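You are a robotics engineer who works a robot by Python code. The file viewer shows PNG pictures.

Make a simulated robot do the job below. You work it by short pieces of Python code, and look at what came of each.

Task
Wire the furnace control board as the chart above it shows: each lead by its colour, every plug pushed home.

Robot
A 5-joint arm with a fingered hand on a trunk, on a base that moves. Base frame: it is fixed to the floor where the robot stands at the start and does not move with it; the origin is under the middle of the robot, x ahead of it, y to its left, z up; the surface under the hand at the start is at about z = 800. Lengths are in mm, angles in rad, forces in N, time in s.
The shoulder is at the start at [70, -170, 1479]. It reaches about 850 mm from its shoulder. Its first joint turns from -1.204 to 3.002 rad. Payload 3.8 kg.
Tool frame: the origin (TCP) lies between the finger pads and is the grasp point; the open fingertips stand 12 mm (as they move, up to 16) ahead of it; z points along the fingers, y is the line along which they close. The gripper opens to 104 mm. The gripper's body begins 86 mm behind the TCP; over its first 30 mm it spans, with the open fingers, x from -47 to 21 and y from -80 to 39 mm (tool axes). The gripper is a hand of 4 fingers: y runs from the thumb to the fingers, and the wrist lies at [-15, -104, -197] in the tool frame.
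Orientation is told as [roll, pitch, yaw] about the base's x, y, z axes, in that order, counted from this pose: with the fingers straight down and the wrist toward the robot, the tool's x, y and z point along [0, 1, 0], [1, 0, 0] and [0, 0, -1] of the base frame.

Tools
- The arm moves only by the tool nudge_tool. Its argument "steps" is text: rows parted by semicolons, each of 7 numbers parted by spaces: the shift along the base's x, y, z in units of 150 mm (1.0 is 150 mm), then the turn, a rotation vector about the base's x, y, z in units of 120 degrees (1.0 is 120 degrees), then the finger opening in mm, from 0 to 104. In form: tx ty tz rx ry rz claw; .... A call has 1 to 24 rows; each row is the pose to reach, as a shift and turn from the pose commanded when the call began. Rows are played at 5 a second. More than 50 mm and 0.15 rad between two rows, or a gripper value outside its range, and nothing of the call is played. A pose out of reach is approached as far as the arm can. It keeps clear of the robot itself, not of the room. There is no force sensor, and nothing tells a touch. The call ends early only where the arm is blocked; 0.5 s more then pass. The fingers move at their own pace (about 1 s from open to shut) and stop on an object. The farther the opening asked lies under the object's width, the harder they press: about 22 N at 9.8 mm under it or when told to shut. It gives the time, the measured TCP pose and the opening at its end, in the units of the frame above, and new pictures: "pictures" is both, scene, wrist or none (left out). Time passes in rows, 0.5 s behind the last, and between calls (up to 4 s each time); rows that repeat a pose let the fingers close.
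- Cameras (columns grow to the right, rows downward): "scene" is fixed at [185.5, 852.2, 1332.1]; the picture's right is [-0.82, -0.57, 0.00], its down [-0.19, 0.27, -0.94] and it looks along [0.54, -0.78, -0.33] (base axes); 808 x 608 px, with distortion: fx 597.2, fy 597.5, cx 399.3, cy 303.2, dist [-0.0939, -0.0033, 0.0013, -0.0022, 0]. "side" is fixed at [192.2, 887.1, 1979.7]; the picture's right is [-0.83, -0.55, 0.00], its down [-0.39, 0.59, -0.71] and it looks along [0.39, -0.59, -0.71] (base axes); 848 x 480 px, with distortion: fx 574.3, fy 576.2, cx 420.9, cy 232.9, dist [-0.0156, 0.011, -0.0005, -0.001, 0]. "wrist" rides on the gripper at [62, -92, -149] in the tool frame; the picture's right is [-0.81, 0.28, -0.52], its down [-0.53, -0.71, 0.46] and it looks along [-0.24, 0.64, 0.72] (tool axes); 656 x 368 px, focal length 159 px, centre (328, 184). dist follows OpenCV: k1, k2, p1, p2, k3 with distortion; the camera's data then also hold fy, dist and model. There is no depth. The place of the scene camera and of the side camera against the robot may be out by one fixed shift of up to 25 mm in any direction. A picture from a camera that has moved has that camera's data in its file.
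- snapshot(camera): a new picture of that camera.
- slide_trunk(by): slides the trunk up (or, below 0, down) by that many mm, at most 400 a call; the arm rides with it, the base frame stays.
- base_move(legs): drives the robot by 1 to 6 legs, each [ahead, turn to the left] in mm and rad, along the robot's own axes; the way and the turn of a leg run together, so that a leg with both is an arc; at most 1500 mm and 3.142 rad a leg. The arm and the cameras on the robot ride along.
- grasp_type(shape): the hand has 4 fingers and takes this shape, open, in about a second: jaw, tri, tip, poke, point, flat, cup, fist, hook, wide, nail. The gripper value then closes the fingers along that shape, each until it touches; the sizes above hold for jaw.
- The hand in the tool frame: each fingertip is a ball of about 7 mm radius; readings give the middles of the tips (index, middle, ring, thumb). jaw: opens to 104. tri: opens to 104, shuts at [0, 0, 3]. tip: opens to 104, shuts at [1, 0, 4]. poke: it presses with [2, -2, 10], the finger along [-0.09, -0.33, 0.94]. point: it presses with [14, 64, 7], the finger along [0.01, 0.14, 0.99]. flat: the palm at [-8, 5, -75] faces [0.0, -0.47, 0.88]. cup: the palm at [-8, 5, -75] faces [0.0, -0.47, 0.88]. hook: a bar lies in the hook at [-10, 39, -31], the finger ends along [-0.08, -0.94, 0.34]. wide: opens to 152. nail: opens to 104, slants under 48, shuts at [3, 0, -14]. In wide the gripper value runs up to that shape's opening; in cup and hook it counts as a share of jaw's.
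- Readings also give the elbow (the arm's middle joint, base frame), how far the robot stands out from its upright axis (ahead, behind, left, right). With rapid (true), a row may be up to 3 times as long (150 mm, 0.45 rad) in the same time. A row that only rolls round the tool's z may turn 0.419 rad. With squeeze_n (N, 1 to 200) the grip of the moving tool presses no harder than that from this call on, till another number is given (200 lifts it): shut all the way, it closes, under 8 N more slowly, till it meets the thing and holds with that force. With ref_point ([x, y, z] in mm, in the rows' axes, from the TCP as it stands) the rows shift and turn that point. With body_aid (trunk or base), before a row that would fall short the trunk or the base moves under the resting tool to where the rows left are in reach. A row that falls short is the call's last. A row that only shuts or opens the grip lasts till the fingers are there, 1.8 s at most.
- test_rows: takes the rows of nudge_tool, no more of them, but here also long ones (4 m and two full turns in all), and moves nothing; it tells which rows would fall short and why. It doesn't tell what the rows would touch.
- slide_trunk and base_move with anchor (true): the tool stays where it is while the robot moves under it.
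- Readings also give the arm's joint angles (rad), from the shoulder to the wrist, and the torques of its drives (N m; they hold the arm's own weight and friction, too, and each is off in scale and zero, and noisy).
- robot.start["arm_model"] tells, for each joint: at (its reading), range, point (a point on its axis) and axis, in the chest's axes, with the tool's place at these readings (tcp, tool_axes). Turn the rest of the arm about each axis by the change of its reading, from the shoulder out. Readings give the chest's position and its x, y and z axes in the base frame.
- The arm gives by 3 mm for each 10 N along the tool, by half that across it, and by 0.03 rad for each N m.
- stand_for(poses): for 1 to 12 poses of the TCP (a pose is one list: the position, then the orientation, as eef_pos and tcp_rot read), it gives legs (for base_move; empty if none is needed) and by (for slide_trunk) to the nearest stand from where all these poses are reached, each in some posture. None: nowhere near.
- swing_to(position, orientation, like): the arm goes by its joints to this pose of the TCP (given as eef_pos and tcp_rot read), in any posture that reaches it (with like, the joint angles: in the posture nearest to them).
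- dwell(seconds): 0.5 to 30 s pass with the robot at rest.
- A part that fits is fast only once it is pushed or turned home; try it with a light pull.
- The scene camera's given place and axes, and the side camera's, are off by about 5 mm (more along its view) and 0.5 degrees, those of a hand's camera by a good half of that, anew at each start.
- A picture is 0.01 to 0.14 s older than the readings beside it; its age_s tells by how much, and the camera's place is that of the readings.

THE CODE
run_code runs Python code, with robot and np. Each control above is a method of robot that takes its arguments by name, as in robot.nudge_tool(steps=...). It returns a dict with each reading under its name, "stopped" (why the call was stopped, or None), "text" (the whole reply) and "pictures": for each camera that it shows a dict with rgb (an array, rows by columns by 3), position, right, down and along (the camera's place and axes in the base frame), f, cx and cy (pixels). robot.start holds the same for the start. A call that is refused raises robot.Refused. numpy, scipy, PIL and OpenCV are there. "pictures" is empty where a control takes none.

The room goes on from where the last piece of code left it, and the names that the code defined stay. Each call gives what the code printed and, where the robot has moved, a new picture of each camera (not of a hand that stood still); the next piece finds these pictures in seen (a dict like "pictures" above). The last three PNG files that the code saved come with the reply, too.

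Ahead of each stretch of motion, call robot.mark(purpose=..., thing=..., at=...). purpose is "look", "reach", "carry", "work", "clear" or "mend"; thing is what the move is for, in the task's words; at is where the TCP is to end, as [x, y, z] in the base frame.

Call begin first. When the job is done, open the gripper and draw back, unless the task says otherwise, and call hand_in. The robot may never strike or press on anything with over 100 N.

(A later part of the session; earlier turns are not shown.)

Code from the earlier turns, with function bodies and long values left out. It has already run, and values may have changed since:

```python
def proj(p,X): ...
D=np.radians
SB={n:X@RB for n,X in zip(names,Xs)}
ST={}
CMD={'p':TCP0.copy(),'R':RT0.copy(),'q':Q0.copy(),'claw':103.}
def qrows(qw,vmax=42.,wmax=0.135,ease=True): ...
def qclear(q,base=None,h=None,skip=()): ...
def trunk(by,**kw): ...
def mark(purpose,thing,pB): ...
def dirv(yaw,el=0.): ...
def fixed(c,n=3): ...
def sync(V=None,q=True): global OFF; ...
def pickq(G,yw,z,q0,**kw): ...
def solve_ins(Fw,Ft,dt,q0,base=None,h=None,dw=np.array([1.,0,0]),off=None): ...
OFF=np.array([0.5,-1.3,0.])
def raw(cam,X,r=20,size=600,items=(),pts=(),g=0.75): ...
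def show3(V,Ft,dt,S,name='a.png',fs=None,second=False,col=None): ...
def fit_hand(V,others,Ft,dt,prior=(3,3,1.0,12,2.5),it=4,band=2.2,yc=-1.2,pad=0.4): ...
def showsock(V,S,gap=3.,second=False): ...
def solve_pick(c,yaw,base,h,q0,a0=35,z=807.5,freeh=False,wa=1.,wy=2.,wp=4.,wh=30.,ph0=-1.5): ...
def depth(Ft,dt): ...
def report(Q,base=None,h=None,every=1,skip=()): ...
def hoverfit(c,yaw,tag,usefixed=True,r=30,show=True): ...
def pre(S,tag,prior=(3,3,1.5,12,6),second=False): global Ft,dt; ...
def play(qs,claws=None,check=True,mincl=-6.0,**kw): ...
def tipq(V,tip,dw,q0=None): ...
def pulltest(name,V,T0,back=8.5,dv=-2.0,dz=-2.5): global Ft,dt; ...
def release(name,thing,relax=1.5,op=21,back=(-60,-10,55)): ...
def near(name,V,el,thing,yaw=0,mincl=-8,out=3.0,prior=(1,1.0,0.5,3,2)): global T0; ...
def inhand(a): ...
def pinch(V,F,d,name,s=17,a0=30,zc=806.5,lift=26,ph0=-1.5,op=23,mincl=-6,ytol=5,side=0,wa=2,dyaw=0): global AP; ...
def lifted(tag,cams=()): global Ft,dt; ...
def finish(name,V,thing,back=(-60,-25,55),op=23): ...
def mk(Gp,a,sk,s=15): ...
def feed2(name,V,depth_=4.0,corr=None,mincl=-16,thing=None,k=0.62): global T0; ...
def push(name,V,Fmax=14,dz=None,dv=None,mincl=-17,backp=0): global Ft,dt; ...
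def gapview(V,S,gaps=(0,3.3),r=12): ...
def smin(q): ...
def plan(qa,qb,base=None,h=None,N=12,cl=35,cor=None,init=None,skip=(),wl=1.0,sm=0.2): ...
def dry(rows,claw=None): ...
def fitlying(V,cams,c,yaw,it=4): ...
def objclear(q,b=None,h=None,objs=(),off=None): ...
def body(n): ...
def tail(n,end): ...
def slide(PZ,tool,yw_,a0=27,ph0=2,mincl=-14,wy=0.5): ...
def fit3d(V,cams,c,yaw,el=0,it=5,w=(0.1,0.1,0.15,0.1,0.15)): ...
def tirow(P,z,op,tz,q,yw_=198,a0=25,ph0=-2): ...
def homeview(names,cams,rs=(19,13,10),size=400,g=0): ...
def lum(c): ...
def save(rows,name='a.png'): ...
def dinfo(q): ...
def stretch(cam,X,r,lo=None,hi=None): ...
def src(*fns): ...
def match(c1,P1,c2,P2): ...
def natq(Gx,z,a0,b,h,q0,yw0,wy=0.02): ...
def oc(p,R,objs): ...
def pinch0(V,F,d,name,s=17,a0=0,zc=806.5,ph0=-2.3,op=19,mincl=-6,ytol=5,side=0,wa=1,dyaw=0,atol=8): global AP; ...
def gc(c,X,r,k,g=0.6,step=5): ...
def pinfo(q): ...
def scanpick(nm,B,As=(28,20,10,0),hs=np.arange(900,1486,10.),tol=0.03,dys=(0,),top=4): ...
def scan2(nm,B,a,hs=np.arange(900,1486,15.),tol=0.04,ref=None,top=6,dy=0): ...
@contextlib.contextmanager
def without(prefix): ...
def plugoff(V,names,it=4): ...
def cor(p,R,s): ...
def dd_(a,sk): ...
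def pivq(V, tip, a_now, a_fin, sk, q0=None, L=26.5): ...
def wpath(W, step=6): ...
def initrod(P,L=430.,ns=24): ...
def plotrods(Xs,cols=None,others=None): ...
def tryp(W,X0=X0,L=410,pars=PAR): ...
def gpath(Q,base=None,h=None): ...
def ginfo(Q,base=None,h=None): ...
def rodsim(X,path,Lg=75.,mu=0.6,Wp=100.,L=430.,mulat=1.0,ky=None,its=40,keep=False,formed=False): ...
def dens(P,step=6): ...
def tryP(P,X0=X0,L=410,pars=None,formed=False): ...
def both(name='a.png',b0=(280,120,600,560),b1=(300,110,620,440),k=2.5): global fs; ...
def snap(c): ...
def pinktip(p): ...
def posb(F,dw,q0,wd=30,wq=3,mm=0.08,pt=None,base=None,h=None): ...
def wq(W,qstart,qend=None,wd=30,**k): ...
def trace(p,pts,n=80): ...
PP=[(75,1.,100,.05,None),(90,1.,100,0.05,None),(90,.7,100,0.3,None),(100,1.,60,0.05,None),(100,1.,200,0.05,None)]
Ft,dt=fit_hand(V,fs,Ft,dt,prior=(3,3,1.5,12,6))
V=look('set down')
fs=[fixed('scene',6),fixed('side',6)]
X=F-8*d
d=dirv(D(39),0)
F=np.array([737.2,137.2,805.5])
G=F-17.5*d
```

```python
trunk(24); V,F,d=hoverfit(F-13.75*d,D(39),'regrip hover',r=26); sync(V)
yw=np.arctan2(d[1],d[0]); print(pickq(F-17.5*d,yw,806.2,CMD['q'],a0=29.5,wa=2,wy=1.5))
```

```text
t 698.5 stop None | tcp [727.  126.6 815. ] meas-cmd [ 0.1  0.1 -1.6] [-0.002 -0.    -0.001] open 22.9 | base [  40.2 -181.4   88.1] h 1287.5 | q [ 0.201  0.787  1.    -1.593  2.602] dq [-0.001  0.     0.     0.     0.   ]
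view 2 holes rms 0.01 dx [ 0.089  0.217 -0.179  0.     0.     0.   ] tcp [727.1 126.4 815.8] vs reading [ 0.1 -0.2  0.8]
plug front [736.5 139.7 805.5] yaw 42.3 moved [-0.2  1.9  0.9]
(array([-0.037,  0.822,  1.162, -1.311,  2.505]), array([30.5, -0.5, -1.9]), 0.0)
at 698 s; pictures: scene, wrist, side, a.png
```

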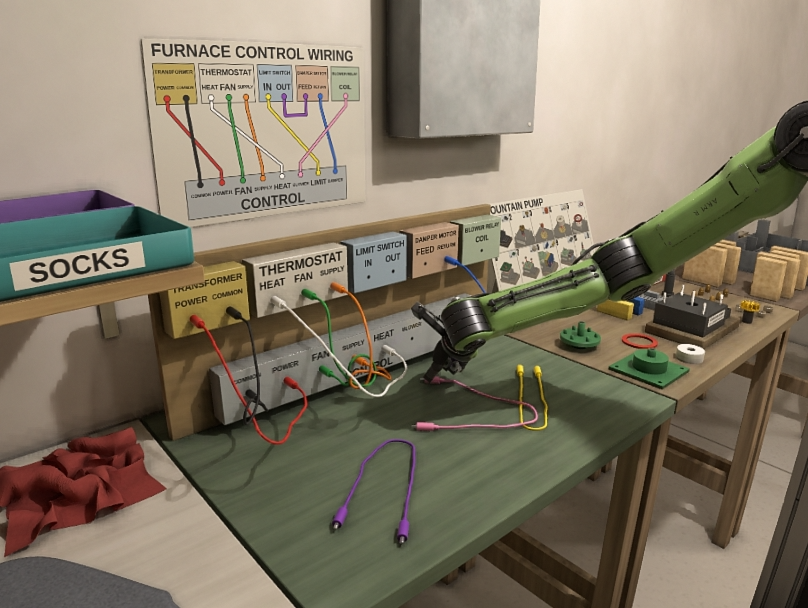

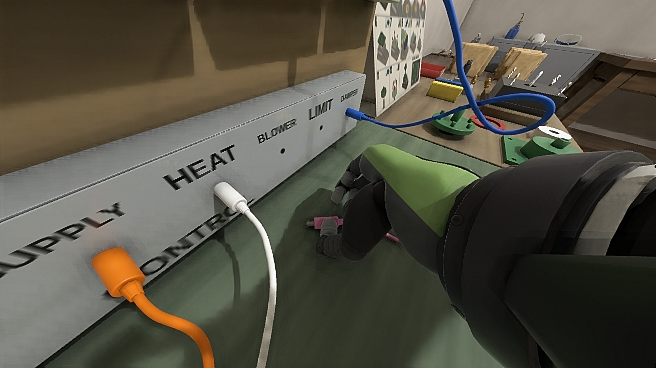

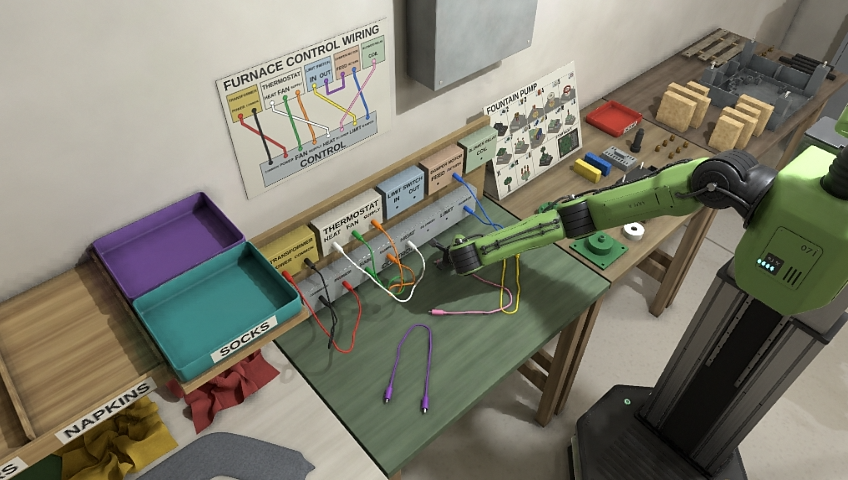

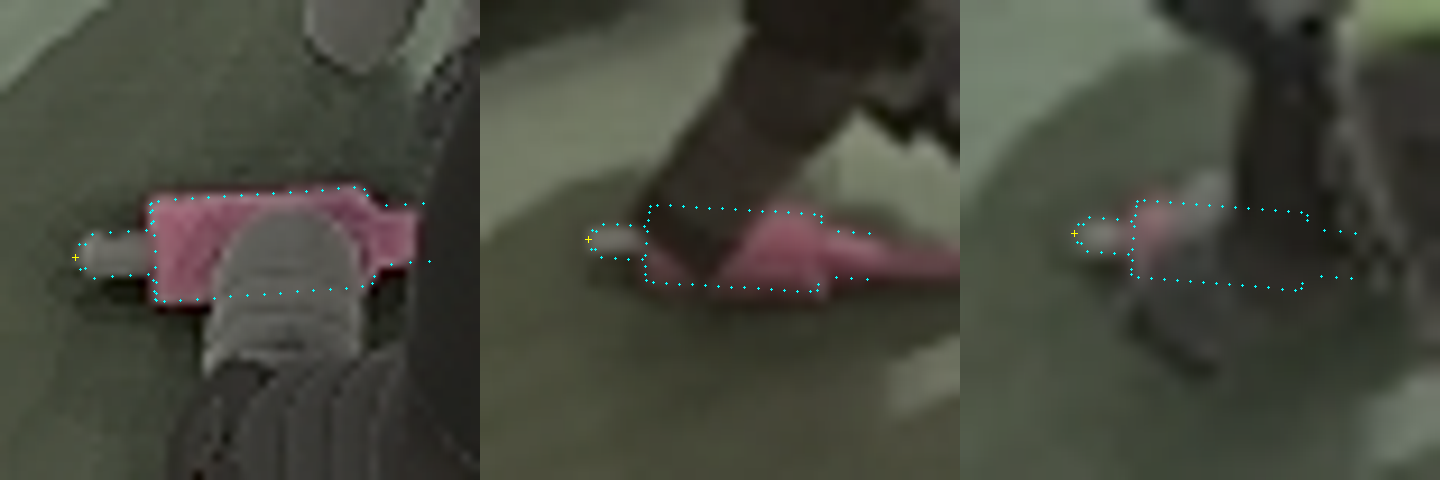

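```python
G=pinch(V,F,d,'pink plug',s=17.5,a0=29.5,zc=806.0,op=22,ph0=-2)
V=lifted('pink1 regrip',cams=(0,1))
```

```text
pick [-0.03  0.82  1.16 -1.31  2.49] [30.  -0.3 -2.2] 0.0 ((1.3, 15, 'table'), 239)
t 700.7 stop None | tcp [727.7 131.2 795.2] meas-cmd [0.2 1.6 3.1] [ 0.005 -0.001 -0.001] open 23.3 | base [  38.8 -182.2   88.1] h 1286.7 | q [-0.028  0.822  1.161 -1.316  2.492] dq [ 0.005  0.001  0.002 -0.002 -0.001]
tips z [809.1 810.4]
t 701.9 stop None | tcp [727.8 132.3 793.7] meas-cmd [0.2 2.2 2. ] [ 0.005 -0.001 -0.002] open 8.7 | base [  39.  -181.7   88.1] h 1286.6 | q [-0.028  0.82   1.161 -1.316  2.492] dq [ 0.005 -0.001  0.002 -0.002 -0.001]
tips [[4.3, 10.2, -13.3], [4.1, -14.3, -16.0]]
t 704.0 stop None | tcp [731.4 128.3 818.5] meas-cmd [ 1.3 -1.1  0.5] [ 0.002 -0.004  0.003] open 8.1 | base [  40.1 -182.1   88.1] h 1286.5 | q [-0.058  0.86   1.241 -1.405  2.496] dq [-0.007  0.003  0.002  0.005  0.005]
view 2 holes rms 0.03 dx [ 0.075  0.074 -0.193  0.001  0.    -0.   ] tcp [730.4 129.  818.6] vs reading [-1.   0.7  0.1]
in hand: moved [   0.     0.  -235.5    0.    -0. ] sd [3.  1.5 0.7 3.  6. ] | s=-15 pt [ 588.2   -1.2 1194.4] tilt 30.0 skew -0.0
pinch at s=-1126.3, plug axis 754.2 mm beyond the tips
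at 704 s; pictures: scene, wrist, side, a.png
```

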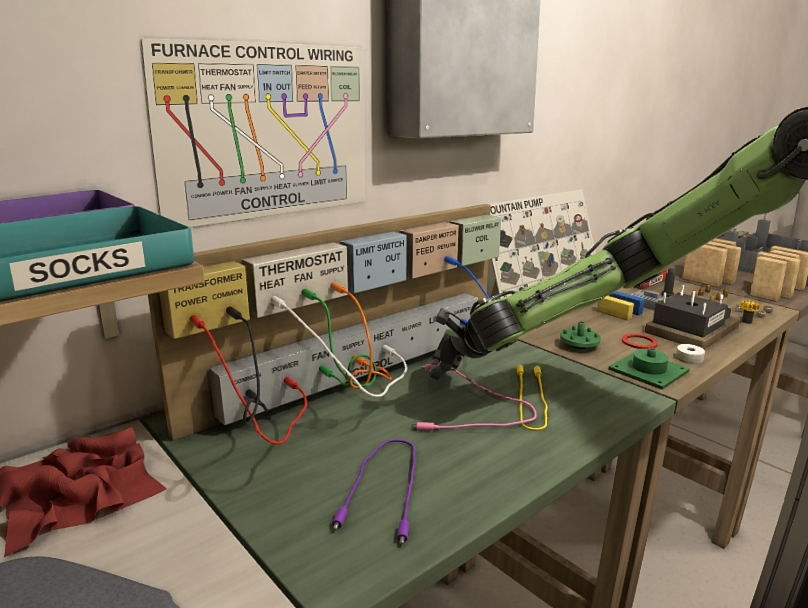

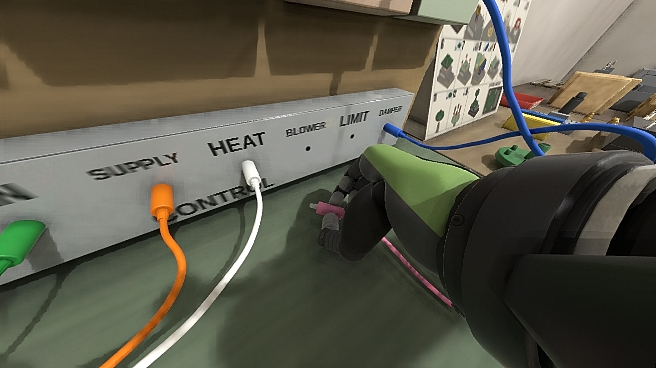

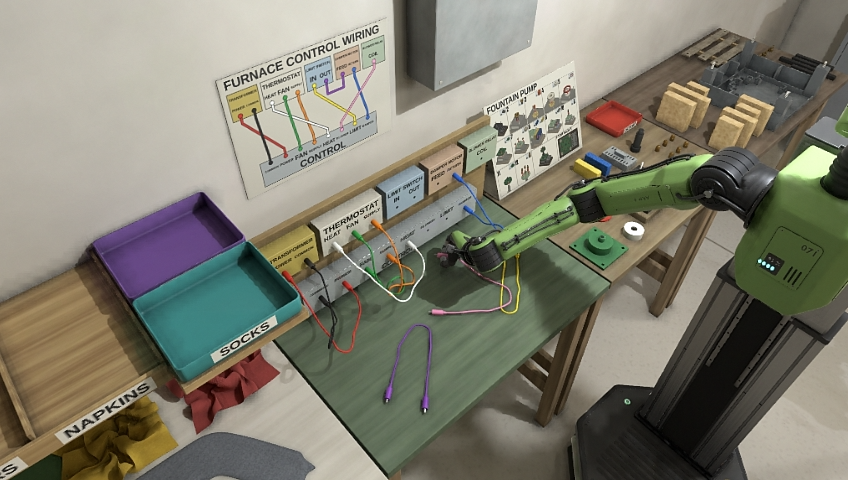

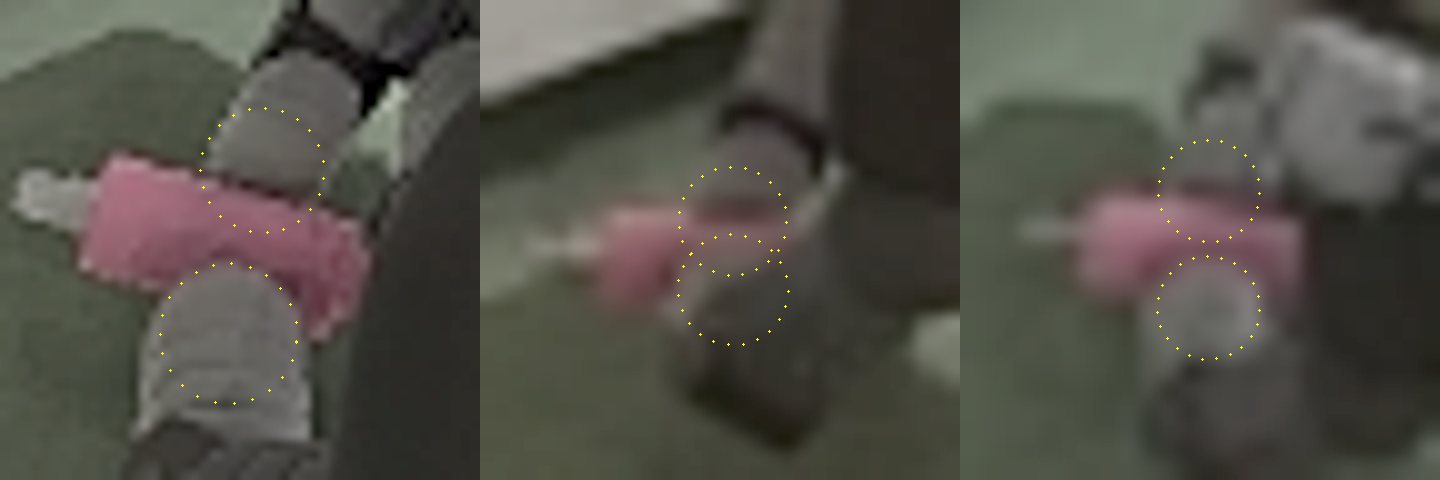

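```python
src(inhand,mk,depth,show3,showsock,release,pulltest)
import types
mine={'G0','d0','X0','P0','W0','O1','O2','A','B_','R_','PP','PAR','pts','out','snap','both','trace','wq','Gt','Gs','b1','k','rest','Pn','foot','Gnow','dnow','OTH','F29','d29','Qw','Qx','Xc','Xh','O','X','t','p','r','a','b','i','ims','W','h','e','er','G','time','dens','posb','gpath','ginfo','tryP','tryp','wpath','qA','qE','gz','ph','psi','nm','F_','d_','yw','a0'}
import dis
for n,f in list(globals().items()):
    if isinstance(f,types.FunctionType) and f.__code__.co_filename.startswith('code') and int(f.__code__.co_filename[4:])<366:
        def gl(c): return {i.argval for i in dis.get_instructions(c) if i.opname=='LOAD_GLOBAL'}.union(*[gl(x) for x in c.co_consts if isinstance(x,types.CodeType)])
        s=gl(f.__code__)&mine
        if s: print(n,s,end='; ')
```

```text
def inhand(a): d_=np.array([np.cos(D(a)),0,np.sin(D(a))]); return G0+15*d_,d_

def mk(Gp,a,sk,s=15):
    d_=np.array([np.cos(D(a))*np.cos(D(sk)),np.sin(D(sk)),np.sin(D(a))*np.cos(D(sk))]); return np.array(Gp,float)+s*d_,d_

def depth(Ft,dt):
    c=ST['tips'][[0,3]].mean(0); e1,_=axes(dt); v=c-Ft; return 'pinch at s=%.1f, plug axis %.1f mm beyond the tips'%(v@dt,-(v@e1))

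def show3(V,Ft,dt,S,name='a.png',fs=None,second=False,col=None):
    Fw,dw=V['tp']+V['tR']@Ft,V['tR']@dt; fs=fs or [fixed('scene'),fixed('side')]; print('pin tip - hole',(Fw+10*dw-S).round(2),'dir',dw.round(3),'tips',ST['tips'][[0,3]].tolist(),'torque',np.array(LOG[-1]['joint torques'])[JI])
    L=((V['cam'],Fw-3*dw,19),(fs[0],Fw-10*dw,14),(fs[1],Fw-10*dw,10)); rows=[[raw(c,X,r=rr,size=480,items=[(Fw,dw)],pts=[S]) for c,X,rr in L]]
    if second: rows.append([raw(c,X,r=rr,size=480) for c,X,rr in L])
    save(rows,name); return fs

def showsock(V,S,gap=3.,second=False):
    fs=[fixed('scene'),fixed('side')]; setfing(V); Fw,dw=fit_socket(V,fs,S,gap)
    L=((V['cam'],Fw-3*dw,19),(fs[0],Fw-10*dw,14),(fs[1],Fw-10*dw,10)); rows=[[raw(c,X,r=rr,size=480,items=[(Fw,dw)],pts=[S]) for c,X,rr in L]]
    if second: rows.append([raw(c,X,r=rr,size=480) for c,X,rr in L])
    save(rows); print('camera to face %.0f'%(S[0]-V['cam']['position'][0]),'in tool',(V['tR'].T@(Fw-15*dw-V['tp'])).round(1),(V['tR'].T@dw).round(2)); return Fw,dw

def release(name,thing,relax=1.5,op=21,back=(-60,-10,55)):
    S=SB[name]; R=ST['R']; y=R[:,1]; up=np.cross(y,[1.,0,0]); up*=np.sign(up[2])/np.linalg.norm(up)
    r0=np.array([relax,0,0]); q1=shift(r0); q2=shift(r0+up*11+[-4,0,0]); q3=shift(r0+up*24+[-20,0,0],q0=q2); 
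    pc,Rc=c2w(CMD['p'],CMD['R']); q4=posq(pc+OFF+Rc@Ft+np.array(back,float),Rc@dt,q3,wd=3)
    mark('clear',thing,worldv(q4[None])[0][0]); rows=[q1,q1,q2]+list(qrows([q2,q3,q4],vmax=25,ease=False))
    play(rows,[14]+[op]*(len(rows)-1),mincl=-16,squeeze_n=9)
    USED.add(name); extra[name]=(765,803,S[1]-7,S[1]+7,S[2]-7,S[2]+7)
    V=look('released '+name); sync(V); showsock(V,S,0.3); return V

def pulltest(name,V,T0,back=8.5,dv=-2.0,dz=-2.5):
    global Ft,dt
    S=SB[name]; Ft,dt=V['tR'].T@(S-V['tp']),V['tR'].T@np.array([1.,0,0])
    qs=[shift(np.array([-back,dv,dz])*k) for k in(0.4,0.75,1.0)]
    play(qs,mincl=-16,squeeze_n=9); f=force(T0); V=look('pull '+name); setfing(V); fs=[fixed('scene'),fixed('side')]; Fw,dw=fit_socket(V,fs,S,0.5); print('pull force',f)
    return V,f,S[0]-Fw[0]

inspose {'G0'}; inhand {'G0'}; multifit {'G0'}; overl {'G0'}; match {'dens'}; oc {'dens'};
at 704 s; pictures: none, as the robot has not moved
```

```python
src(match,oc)
densP=dens
def tryP(P,X0,L=410,pars=None,formed=False):
    p=densP(P); O=[rodsim(X0,[p[0]]*3+p,Lg,mu,Wp,L=L,mulat=ml,ky=ky,keep=True,formed=formed) for Lg,mu,Wp,ml,ky in (pars or PP)]
    print([(*o[-1,-2,:2].round().astype(int).tolist(),int(np.degrees(np.arctan2(*(o[-1,-2]-o[-1,-3])[[1,0]]))),int(o[:,:,0].min())) for o in O]); return O
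G0=np.array([4.5,-1.2,-15.0])
V=lifted('pink1 regrip',cams=(0,1))
```

```text
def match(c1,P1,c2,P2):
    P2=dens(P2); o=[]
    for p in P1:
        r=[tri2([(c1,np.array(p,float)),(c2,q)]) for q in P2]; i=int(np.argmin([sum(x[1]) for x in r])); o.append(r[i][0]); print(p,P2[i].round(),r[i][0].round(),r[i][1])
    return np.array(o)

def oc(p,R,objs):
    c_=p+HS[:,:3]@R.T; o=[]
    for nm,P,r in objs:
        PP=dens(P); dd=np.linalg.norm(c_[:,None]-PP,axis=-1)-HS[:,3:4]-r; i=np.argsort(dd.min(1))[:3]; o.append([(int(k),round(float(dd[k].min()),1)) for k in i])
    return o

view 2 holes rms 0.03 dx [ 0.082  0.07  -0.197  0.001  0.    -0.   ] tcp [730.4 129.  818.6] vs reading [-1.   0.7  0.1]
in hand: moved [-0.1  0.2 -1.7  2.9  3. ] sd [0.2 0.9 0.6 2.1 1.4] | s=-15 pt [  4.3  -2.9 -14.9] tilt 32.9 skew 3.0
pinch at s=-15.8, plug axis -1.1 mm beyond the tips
at 704 s; pictures: a.png
```

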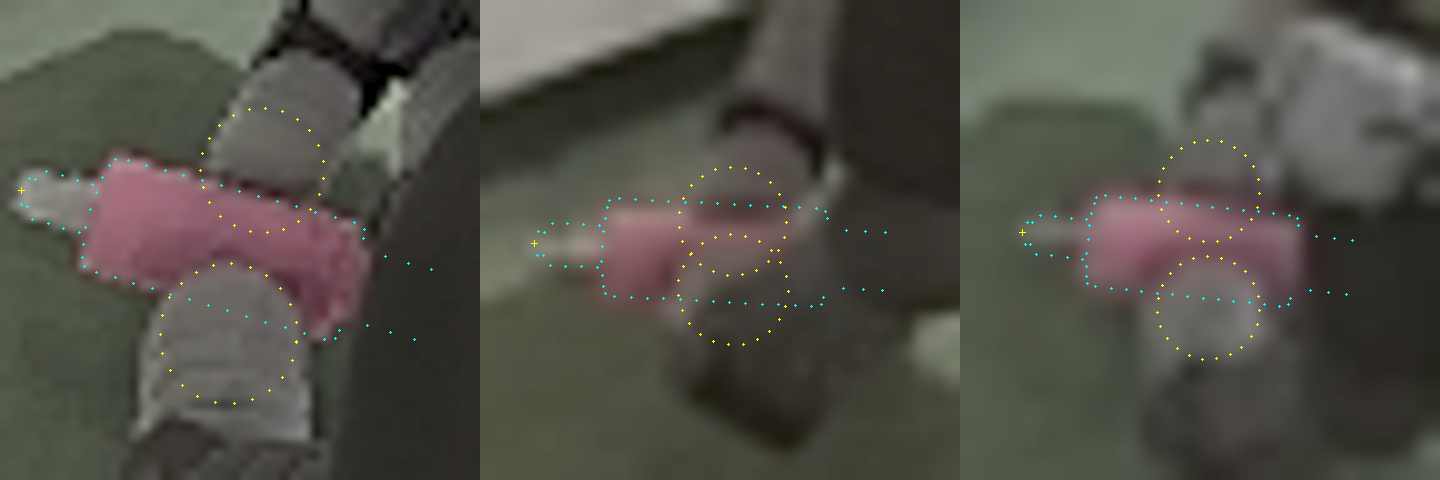

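```python
def dens(P,step=2.):
    P=np.array(P,float); s=np.r_[0,np.cumsum(np.linalg.norm(np.diff(P,axis=0),axis=1))]; t=np.linspace(0,s[-1],int(s[-1]/step)+2); return np.c_[[np.interp(t,s,P[:,j]) for j in range(P.shape[1])]].T
sync(V); S=SB['C_BLOWER']
for g in (0,-6):
    q,ph,er=solve_ins(S-[g,0,0],Ft,dt,np.array([0.58,0.87,0.5,-1.55,2.65])); print(q.round(2),ph,er,qclear(q),smin(q))
qp=tipq(V,S+[-24,0,0],dirv(0,D(1)),q0=q); print(qp.round(2),qclear(qp))
rows=qrows(plan(CMD['q'],qp,N=5,cl=20),vmax=22,wmax=0.09); report(rows,every=2)
```

```text
[ 0.49  0.85  0.57 -1.45  2.72] 6.8 0.0 ((7.1, 0, 'ctrl'), 239) 0.29559312126223547
[ 0.52  0.86  0.53 -1.41  2.71] 7.9 0.0 ((1.1, 0, 'ctrl'), 240) 0.2879092399900259
[ 0.36  0.82  0.8  -1.63  2.78] ((26.7, 5, 'white#20'), 234)
0 [-0.03  0.85  1.21 -1.42  2.52] tcp [735. 127. 820.] yaw 39 el 1 elbow [ 468. -103. 1063.] cl 28 self 243
2 [ 0.07  0.84  1.11 -1.48  2.58] tcp [746. 124. 825.] yaw 29 el 3 elbow [ 466.  -80. 1063.] cl 26 self 240
4 [ 0.18  0.83  1.   -1.54  2.65] tcp [754. 121. 832.] yaw 20 el 4 elbow [ 464.  -56. 1066.] cl 24 self 237
6 [ 0.28  0.82  0.89 -1.59  2.73] tcp [758. 116. 841.] yaw 10 el 4 elbow [ 464.  -33. 1074.] cl 25 self 234
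8 [ 0.36  0.82  0.8  -1.63  2.78] tcp [759. 112. 848.] yaw 3 el 4 elbow [ 464.  -17. 1081.] cl 27 self 234
rows 9 min clear 24.3 self 234 marg 0.22
at 704 s; pictures: none, as the robot has not moved
```

```python
mark('carry','pink plug to CONTROL BLOWER',S-[45,0,13]); play(rows,squeeze_n=12)
V=pre(S,'pre C_BLOWER',prior=(2,2,1.2,6,4),second=True)
```

```text
t 706.2 stop None | tcp [760.4 112.  848.6] meas-cmd [ 1.2 -0.5  1. ] [-0.     0.001 -0.004] open 6.5 | base [  40.  -182.    88.1] h 1286.5 | q [ 0.36   0.824  0.806 -1.637  2.784] dq [-0.001  0.     0.002 -0.005  0.004]
view 2 holes rms 0.02 dx [-0.012 -0.248  0.297 -0.001 -0.     0.   ] tcp [758.8 112.5 848.5] vs reading [-1.6  0.5 -0.1]
in hand: moved [ 1.2  3.7  1.5 -2.4 -3.7] sd [0.2 0.8 0.5 2.  1.3] | s=-15 pt [  3.2  -1.4 -11.2] tilt 30.4 skew -0.6
pinch at s=-16.6, plug axis 2.1 mm beyond the tips
pin tip - hole [-22.63  -0.94  -2.23] dir [0.996 0.058 0.067] tips [[3.0, 9.9, -12.5], [2.9, -12.6, -15.0]] torque [ 6.92 16.13  2.51 -0.1  -0.01]
at 706 s; pictures: scene, wrist, side, a.png
```

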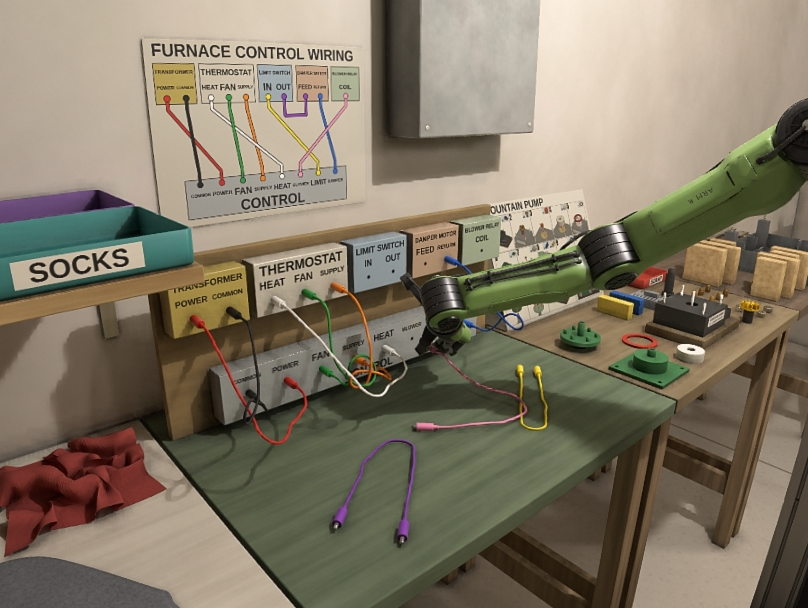

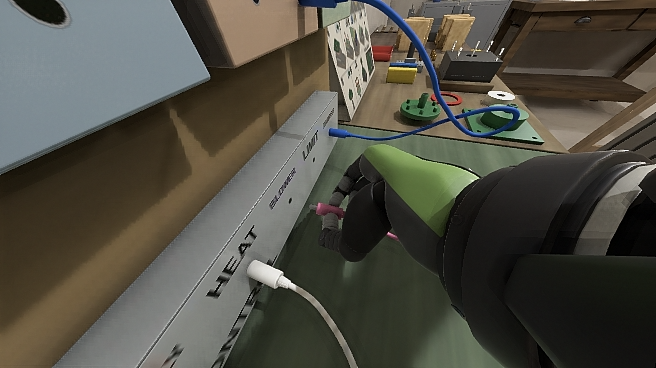

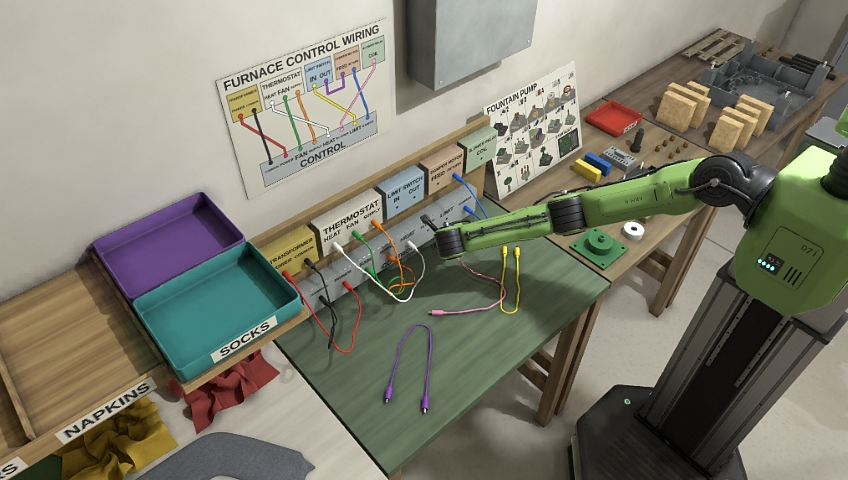

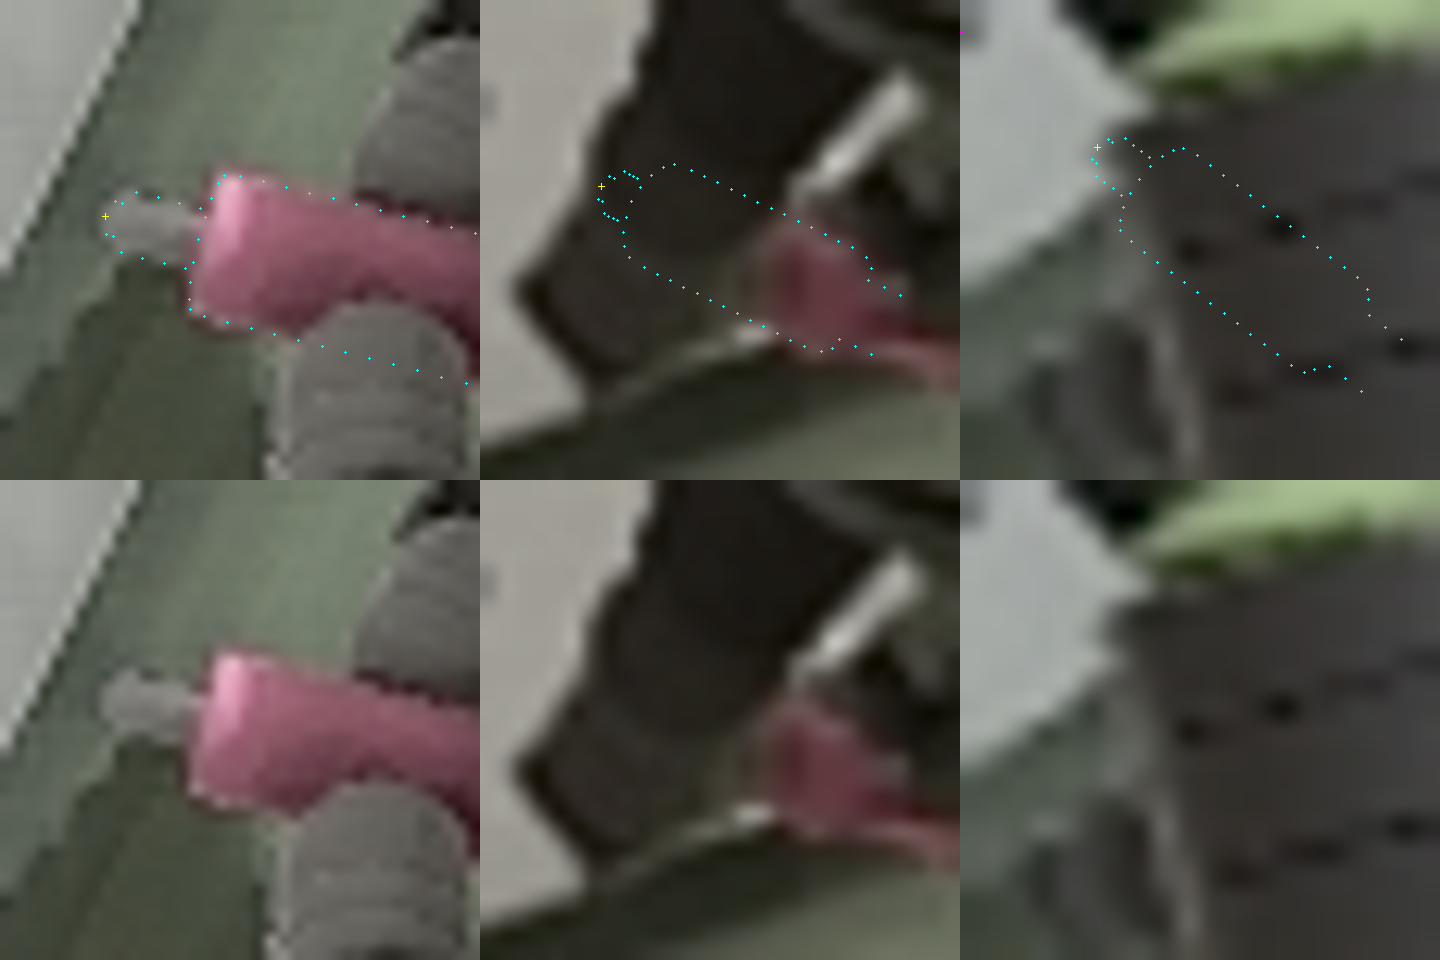

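```python
fs=[fixed('scene',5),fixed('side',5)]
Ft,dt=fit_hand(V,fs,*mk([3.2,-1.9,-13.2],31.5,1),prior=(2,0.8,0.8,3,3)); print(depth(Ft,dt))
V=near('C_BLOWER',V,1.0,'pink plug into CONTROL BLOWER',out=3.5,prior=(1,0.7,0.5,3,2))
```

```text
in hand: moved [ 1.1  1.7  0.5 -1.1 -1.6] sd [0.2 0.7 0.5 1.8 1.2] | s=-15 pt [  3.2  -1.4 -11.2] tilt 30.4 skew -0.6
pinch at s=-16.5, plug axis 2.1 mm beyond the tips
[ 0.52  0.84  0.58 -1.53  2.73] ((15.3, 30, 'upper'), 237)
t 707.2 stop None | tcp [780.1 116.4 851.3] meas-cmd [2.4 1.1 0.5] [ 0.004 -0.002 -0.002] open 6.5 | base [  40.2 -181.9   88.1] h 1286.5 | q [ 0.52   0.84   0.576 -1.532  2.733] dq [-0.     0.002 -0.001  0.002  0.003]
view 1 holes rms 0.02 dx [-0.54  -0.663  0.138 -0.001  0.    -0.   ] tcp [778.8 115.1 850.4] vs reading [-1.3 -1.3 -0.9]
in hand: moved [-0.  -0.4 -0.2 -0.2 -0.3] sd [0.2 0.6 0.4 1.7 1.1] | s=-15 pt [  3.4  -1.6 -11.5] tilt 30.2 skew -0.9
pinch at s=-16.5, plug axis 1.7 mm beyond the tips
pin tip - hole [-1.95  0.05 -0.82] dir [1.    0.005 0.022] tips [[3.0, 9.9, -12.5], [2.9, -12.6, -15.0]] torque [ 7.07 16.53  3.31 -0.19  0.04]
holes ['C_BLOWER']
at 707 s; pictures: scene, wrist, side, a.png
```

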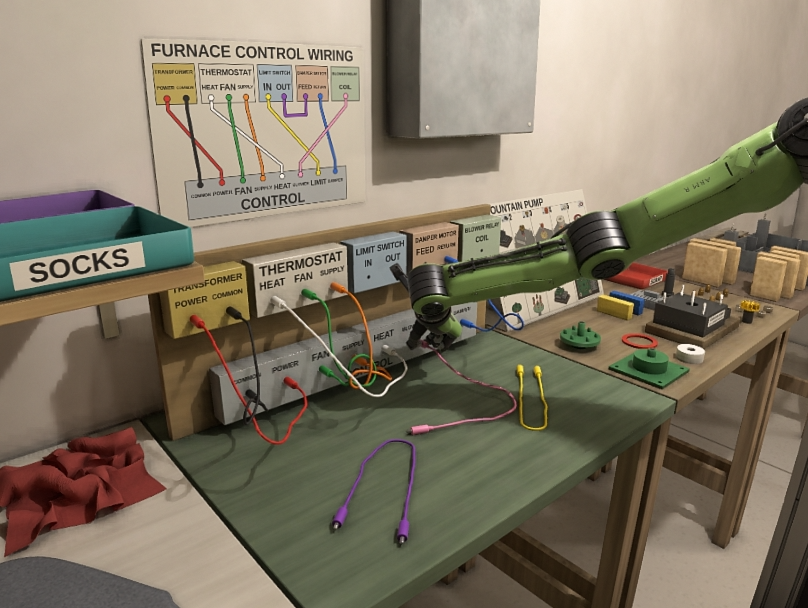

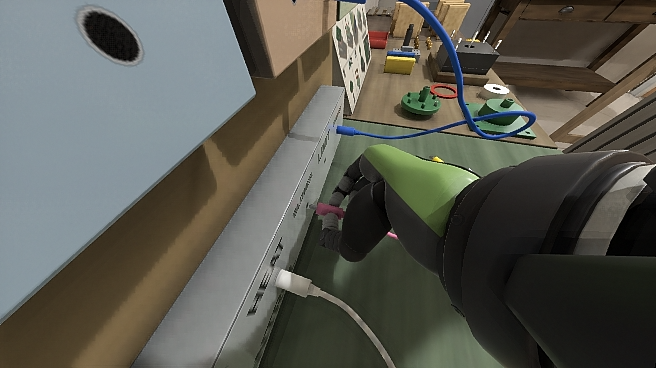

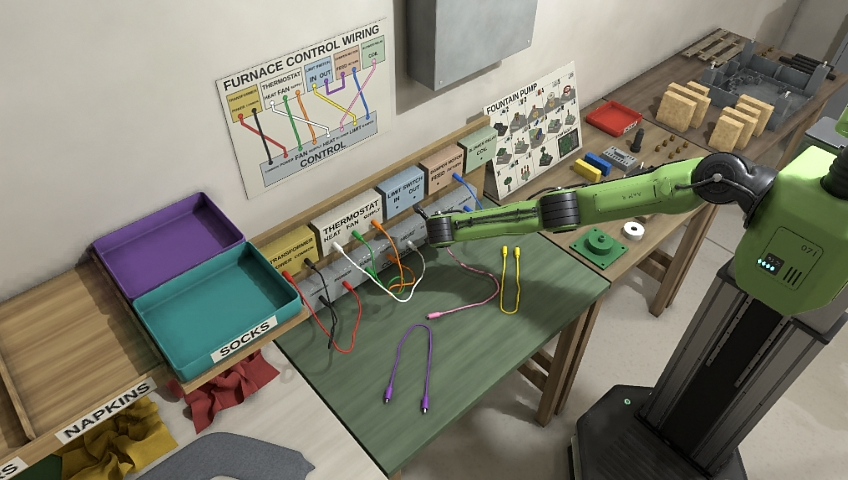

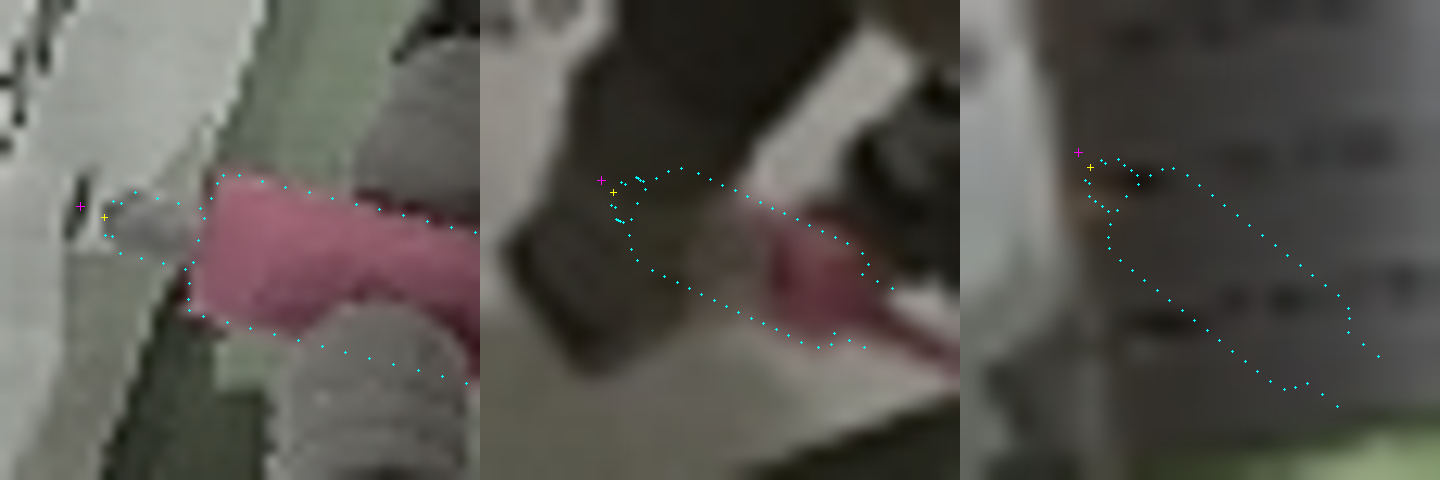

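```python
V=feed2('C_BLOWER',V,corr=(2.0,-0.4,0.1))
```

```text
t 708.5 stop None | tcp [784.1 115.5 853.1] meas-cmd [-0.6  0.2  0.9] [-0.002  0.004 -0.002] open 6.8 | base [  39.6 -181.9   88.1] h 1286.5 | q [ 0.552  0.845  0.525 -1.494  2.719] dq [ 0.005 -0.001 -0.006 -0.001 -0.   ]
view 1 holes rms 0.01 dx [ 0.19  -0.132  0.168 -0.    -0.     0.   ] tcp [783.5 115.7 852.8] vs reading [-0.6  0.2 -0.3]
gap 7.9 yaw 0.3 pitch -0.9 [-0.2 -0. ] sd [0.2 0.9 1.5]
camera to face 40 in tool [  2.5  -0.9 -11.3] [ 0.85 -0.01  0.53]
force [ 2.9  0.8 -0.2] [[3.0, 9.9, -12.5], [1.6, -13.0, -15.1]]
at 708 s; pictures: scene, wrist, side, a.png
```

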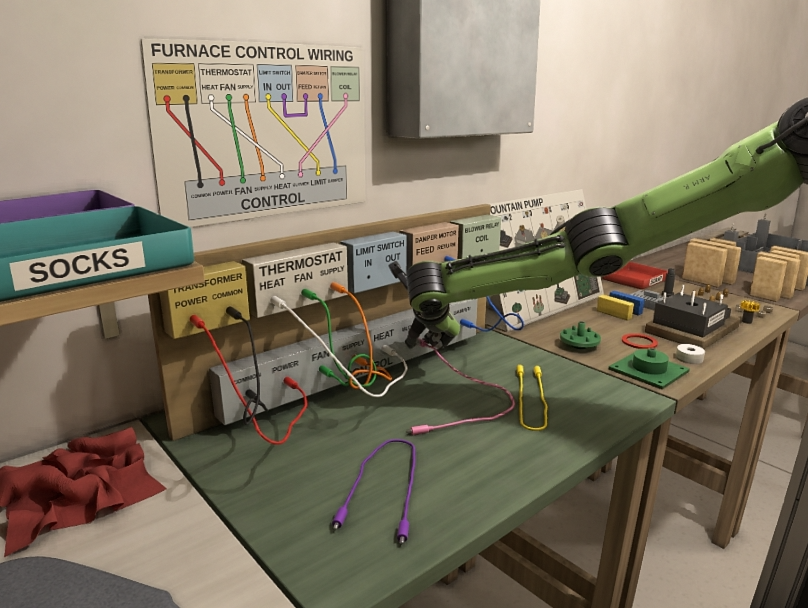

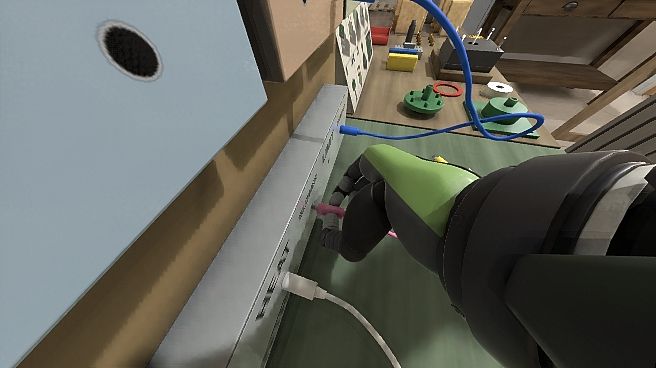

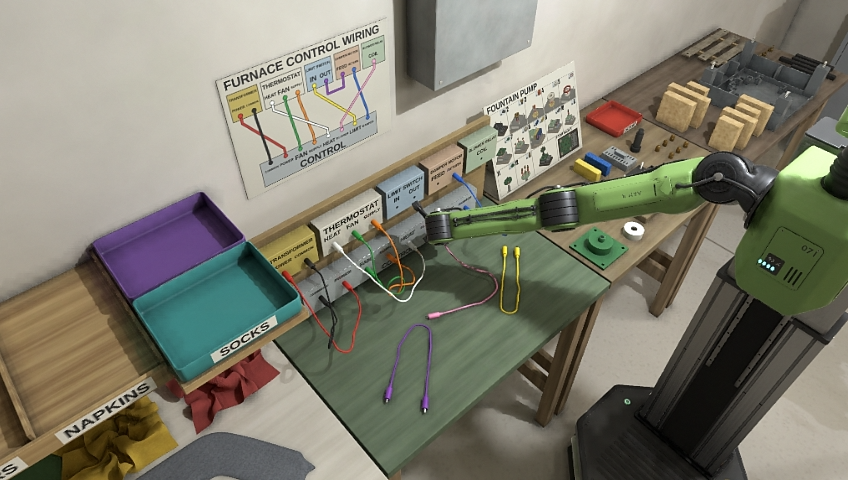

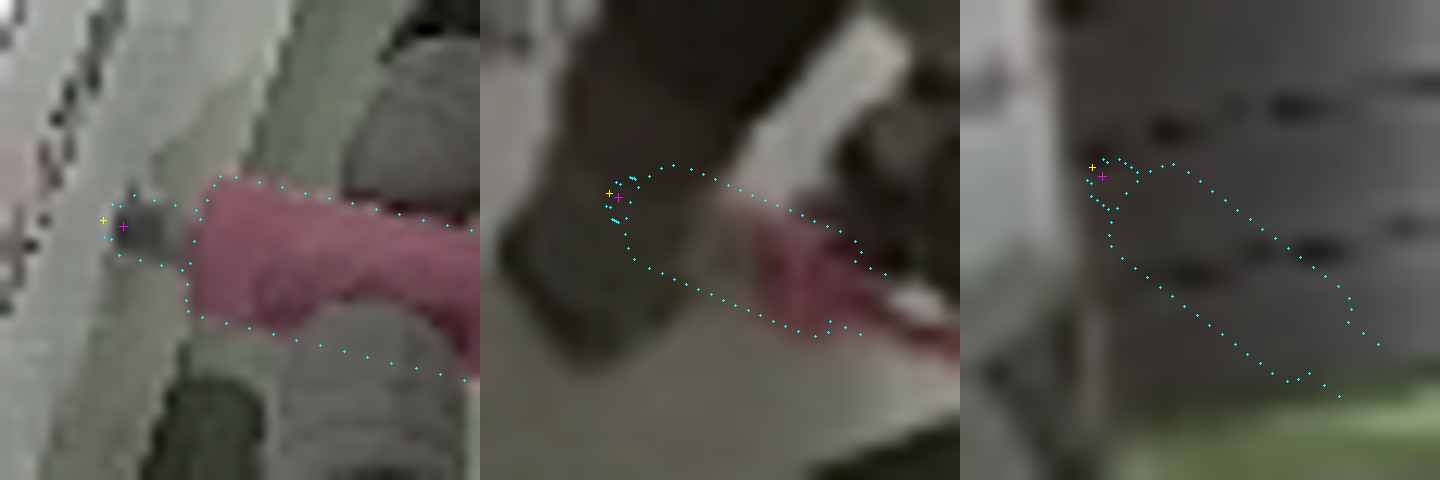

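```python
V=push('C_BLOWER',V,Fmax=14,dz=1.8); save([[gapview(V,S)]],'b.png')
```

```text
push [14.   0.7  1.8]
t 709.7 stop None | tcp [793.5 116.2 852.5] meas-cmd [-4.  -0.7 -3.6] [-0.006  0.007 -0.006] open 5.7 | base [  37.6 -181.8   88.1] h 1287.0 | q [ 0.606  0.855  0.429 -1.412  2.705] dq [-0.005 -0.006  0.003 -0.011  0.006]
view 0 holes rms 0.00 dx [0. 0. 0. 0. 0. 0.] tcp [793.3 116.8 853.2] vs reading [-0.3  0.5  0.7]
gap -0.3 yaw 2.6 pitch -1.1 [ 0.2 -0.1] sd [0.2 1.  1.8]
camera to face 31 in tool [  0.9   0.  -11.8] [ 0.84 -0.05  0.54]
force [17.9  3.9  0.4] [[3.8, 10.6, -12.4], [0.8, -12.3, -16.1]]
at 710 s; pictures: scene, wrist, side, a.png, b.png
```

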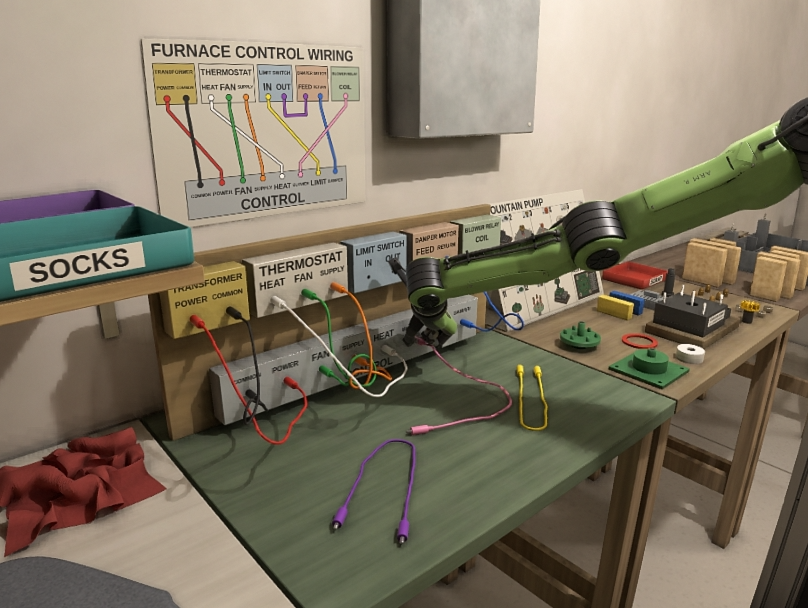

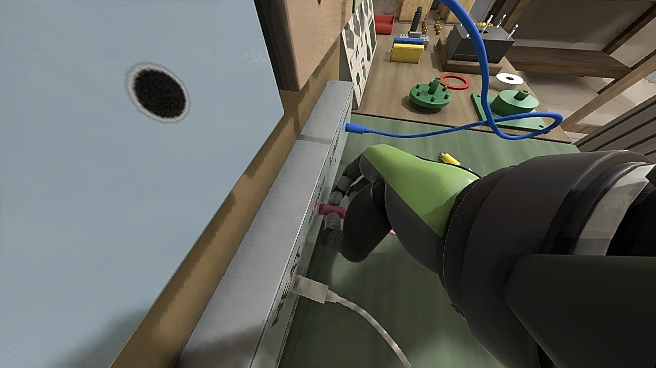

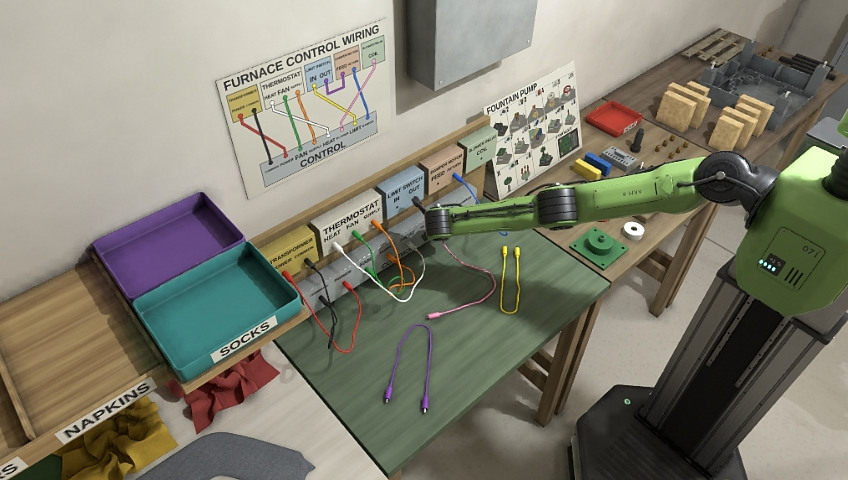

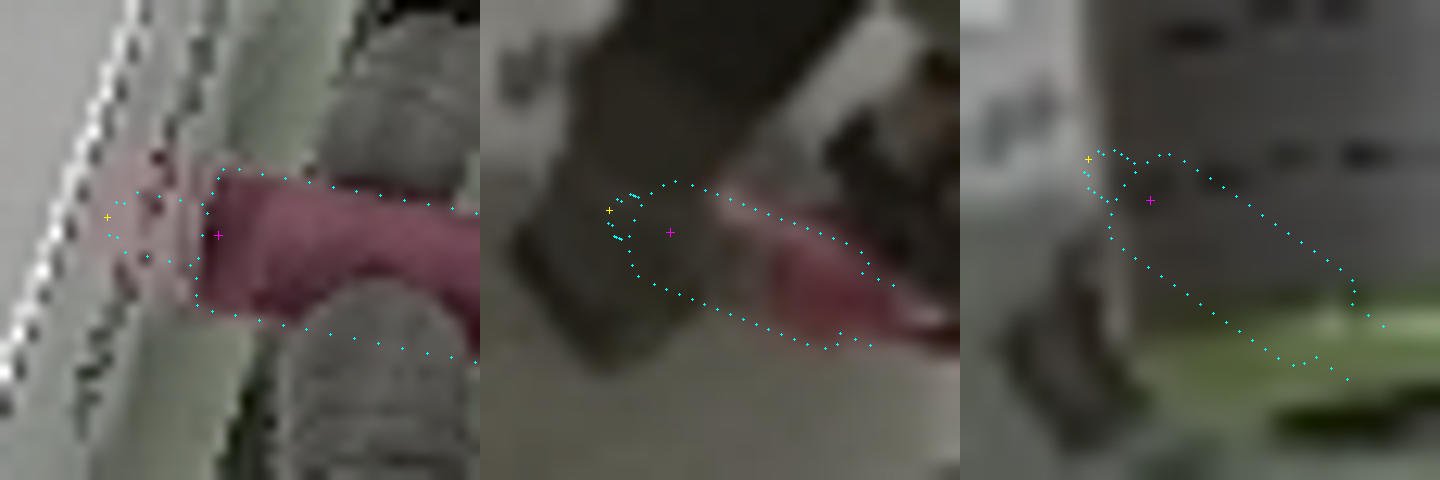

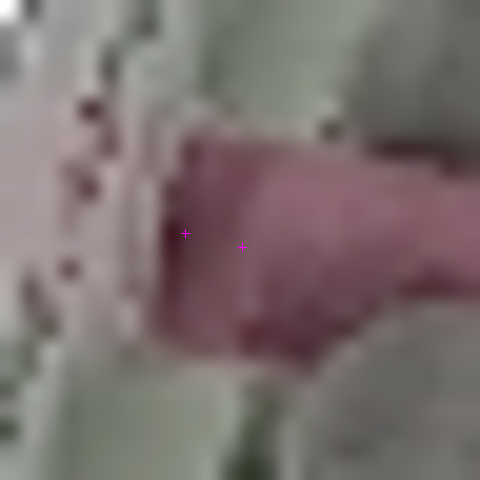

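```python
V=finish('C_BLOWER',V,'pink plug in CONTROL BLOWER',back=(-65,5,55))
```

```text
t 710.7 stop None | tcp [791.1 115.2 853.2] meas-cmd [1.2 0.3 1.3] [ 0.003 -0.001 -0.001] open 5.3 | base [  41.6 -181.3   88.1] h 1288.2 | q [ 0.567  0.852  0.499 -1.468  2.716] dq [ 0.006  0.003 -0.002 -0.001  0.   ]
view 0 holes rms 0.00 dx [0. 0. 0. 0. 0. 0.] tcp [788.9 116.3 854.1] vs reading [-2.2  1.1  0.9]
gap 1.2 yaw -1.1 pitch -2.0 [ 0.3 -0.1] sd [0.2 1.  1.7]
pull force [-6.9  0.6 -1.8]
t 713.4 stop None | tcp [726.4 116.3 905.1] meas-cmd [ 0.9 -0.6  1.2] [ 0.    -0.002 -0.002] open 23.2 | base [  39.9 -181.7   88.1] h 1286.8 | q [ 0.098  0.89   1.307 -1.864  2.854] dq [-0.     0.002 -0.002  0.     0.001]
view 5 holes rms 0.06 dx [ 0.61  -2.413  2.1    0.001  0.     0.   ] tcp [726.1 116.2 904.7] vs reading [-0.3 -0.1 -0.4]
gap -0.3 yaw 1.1 pitch 1.9 [0.  0.1] sd [0.3 0.8 1.3]
camera to face 147 in tool [16.8 12.4 71.7] [0.75 0.18 0.64]
at 713 s; pictures: scene, wrist, side, a.png
```

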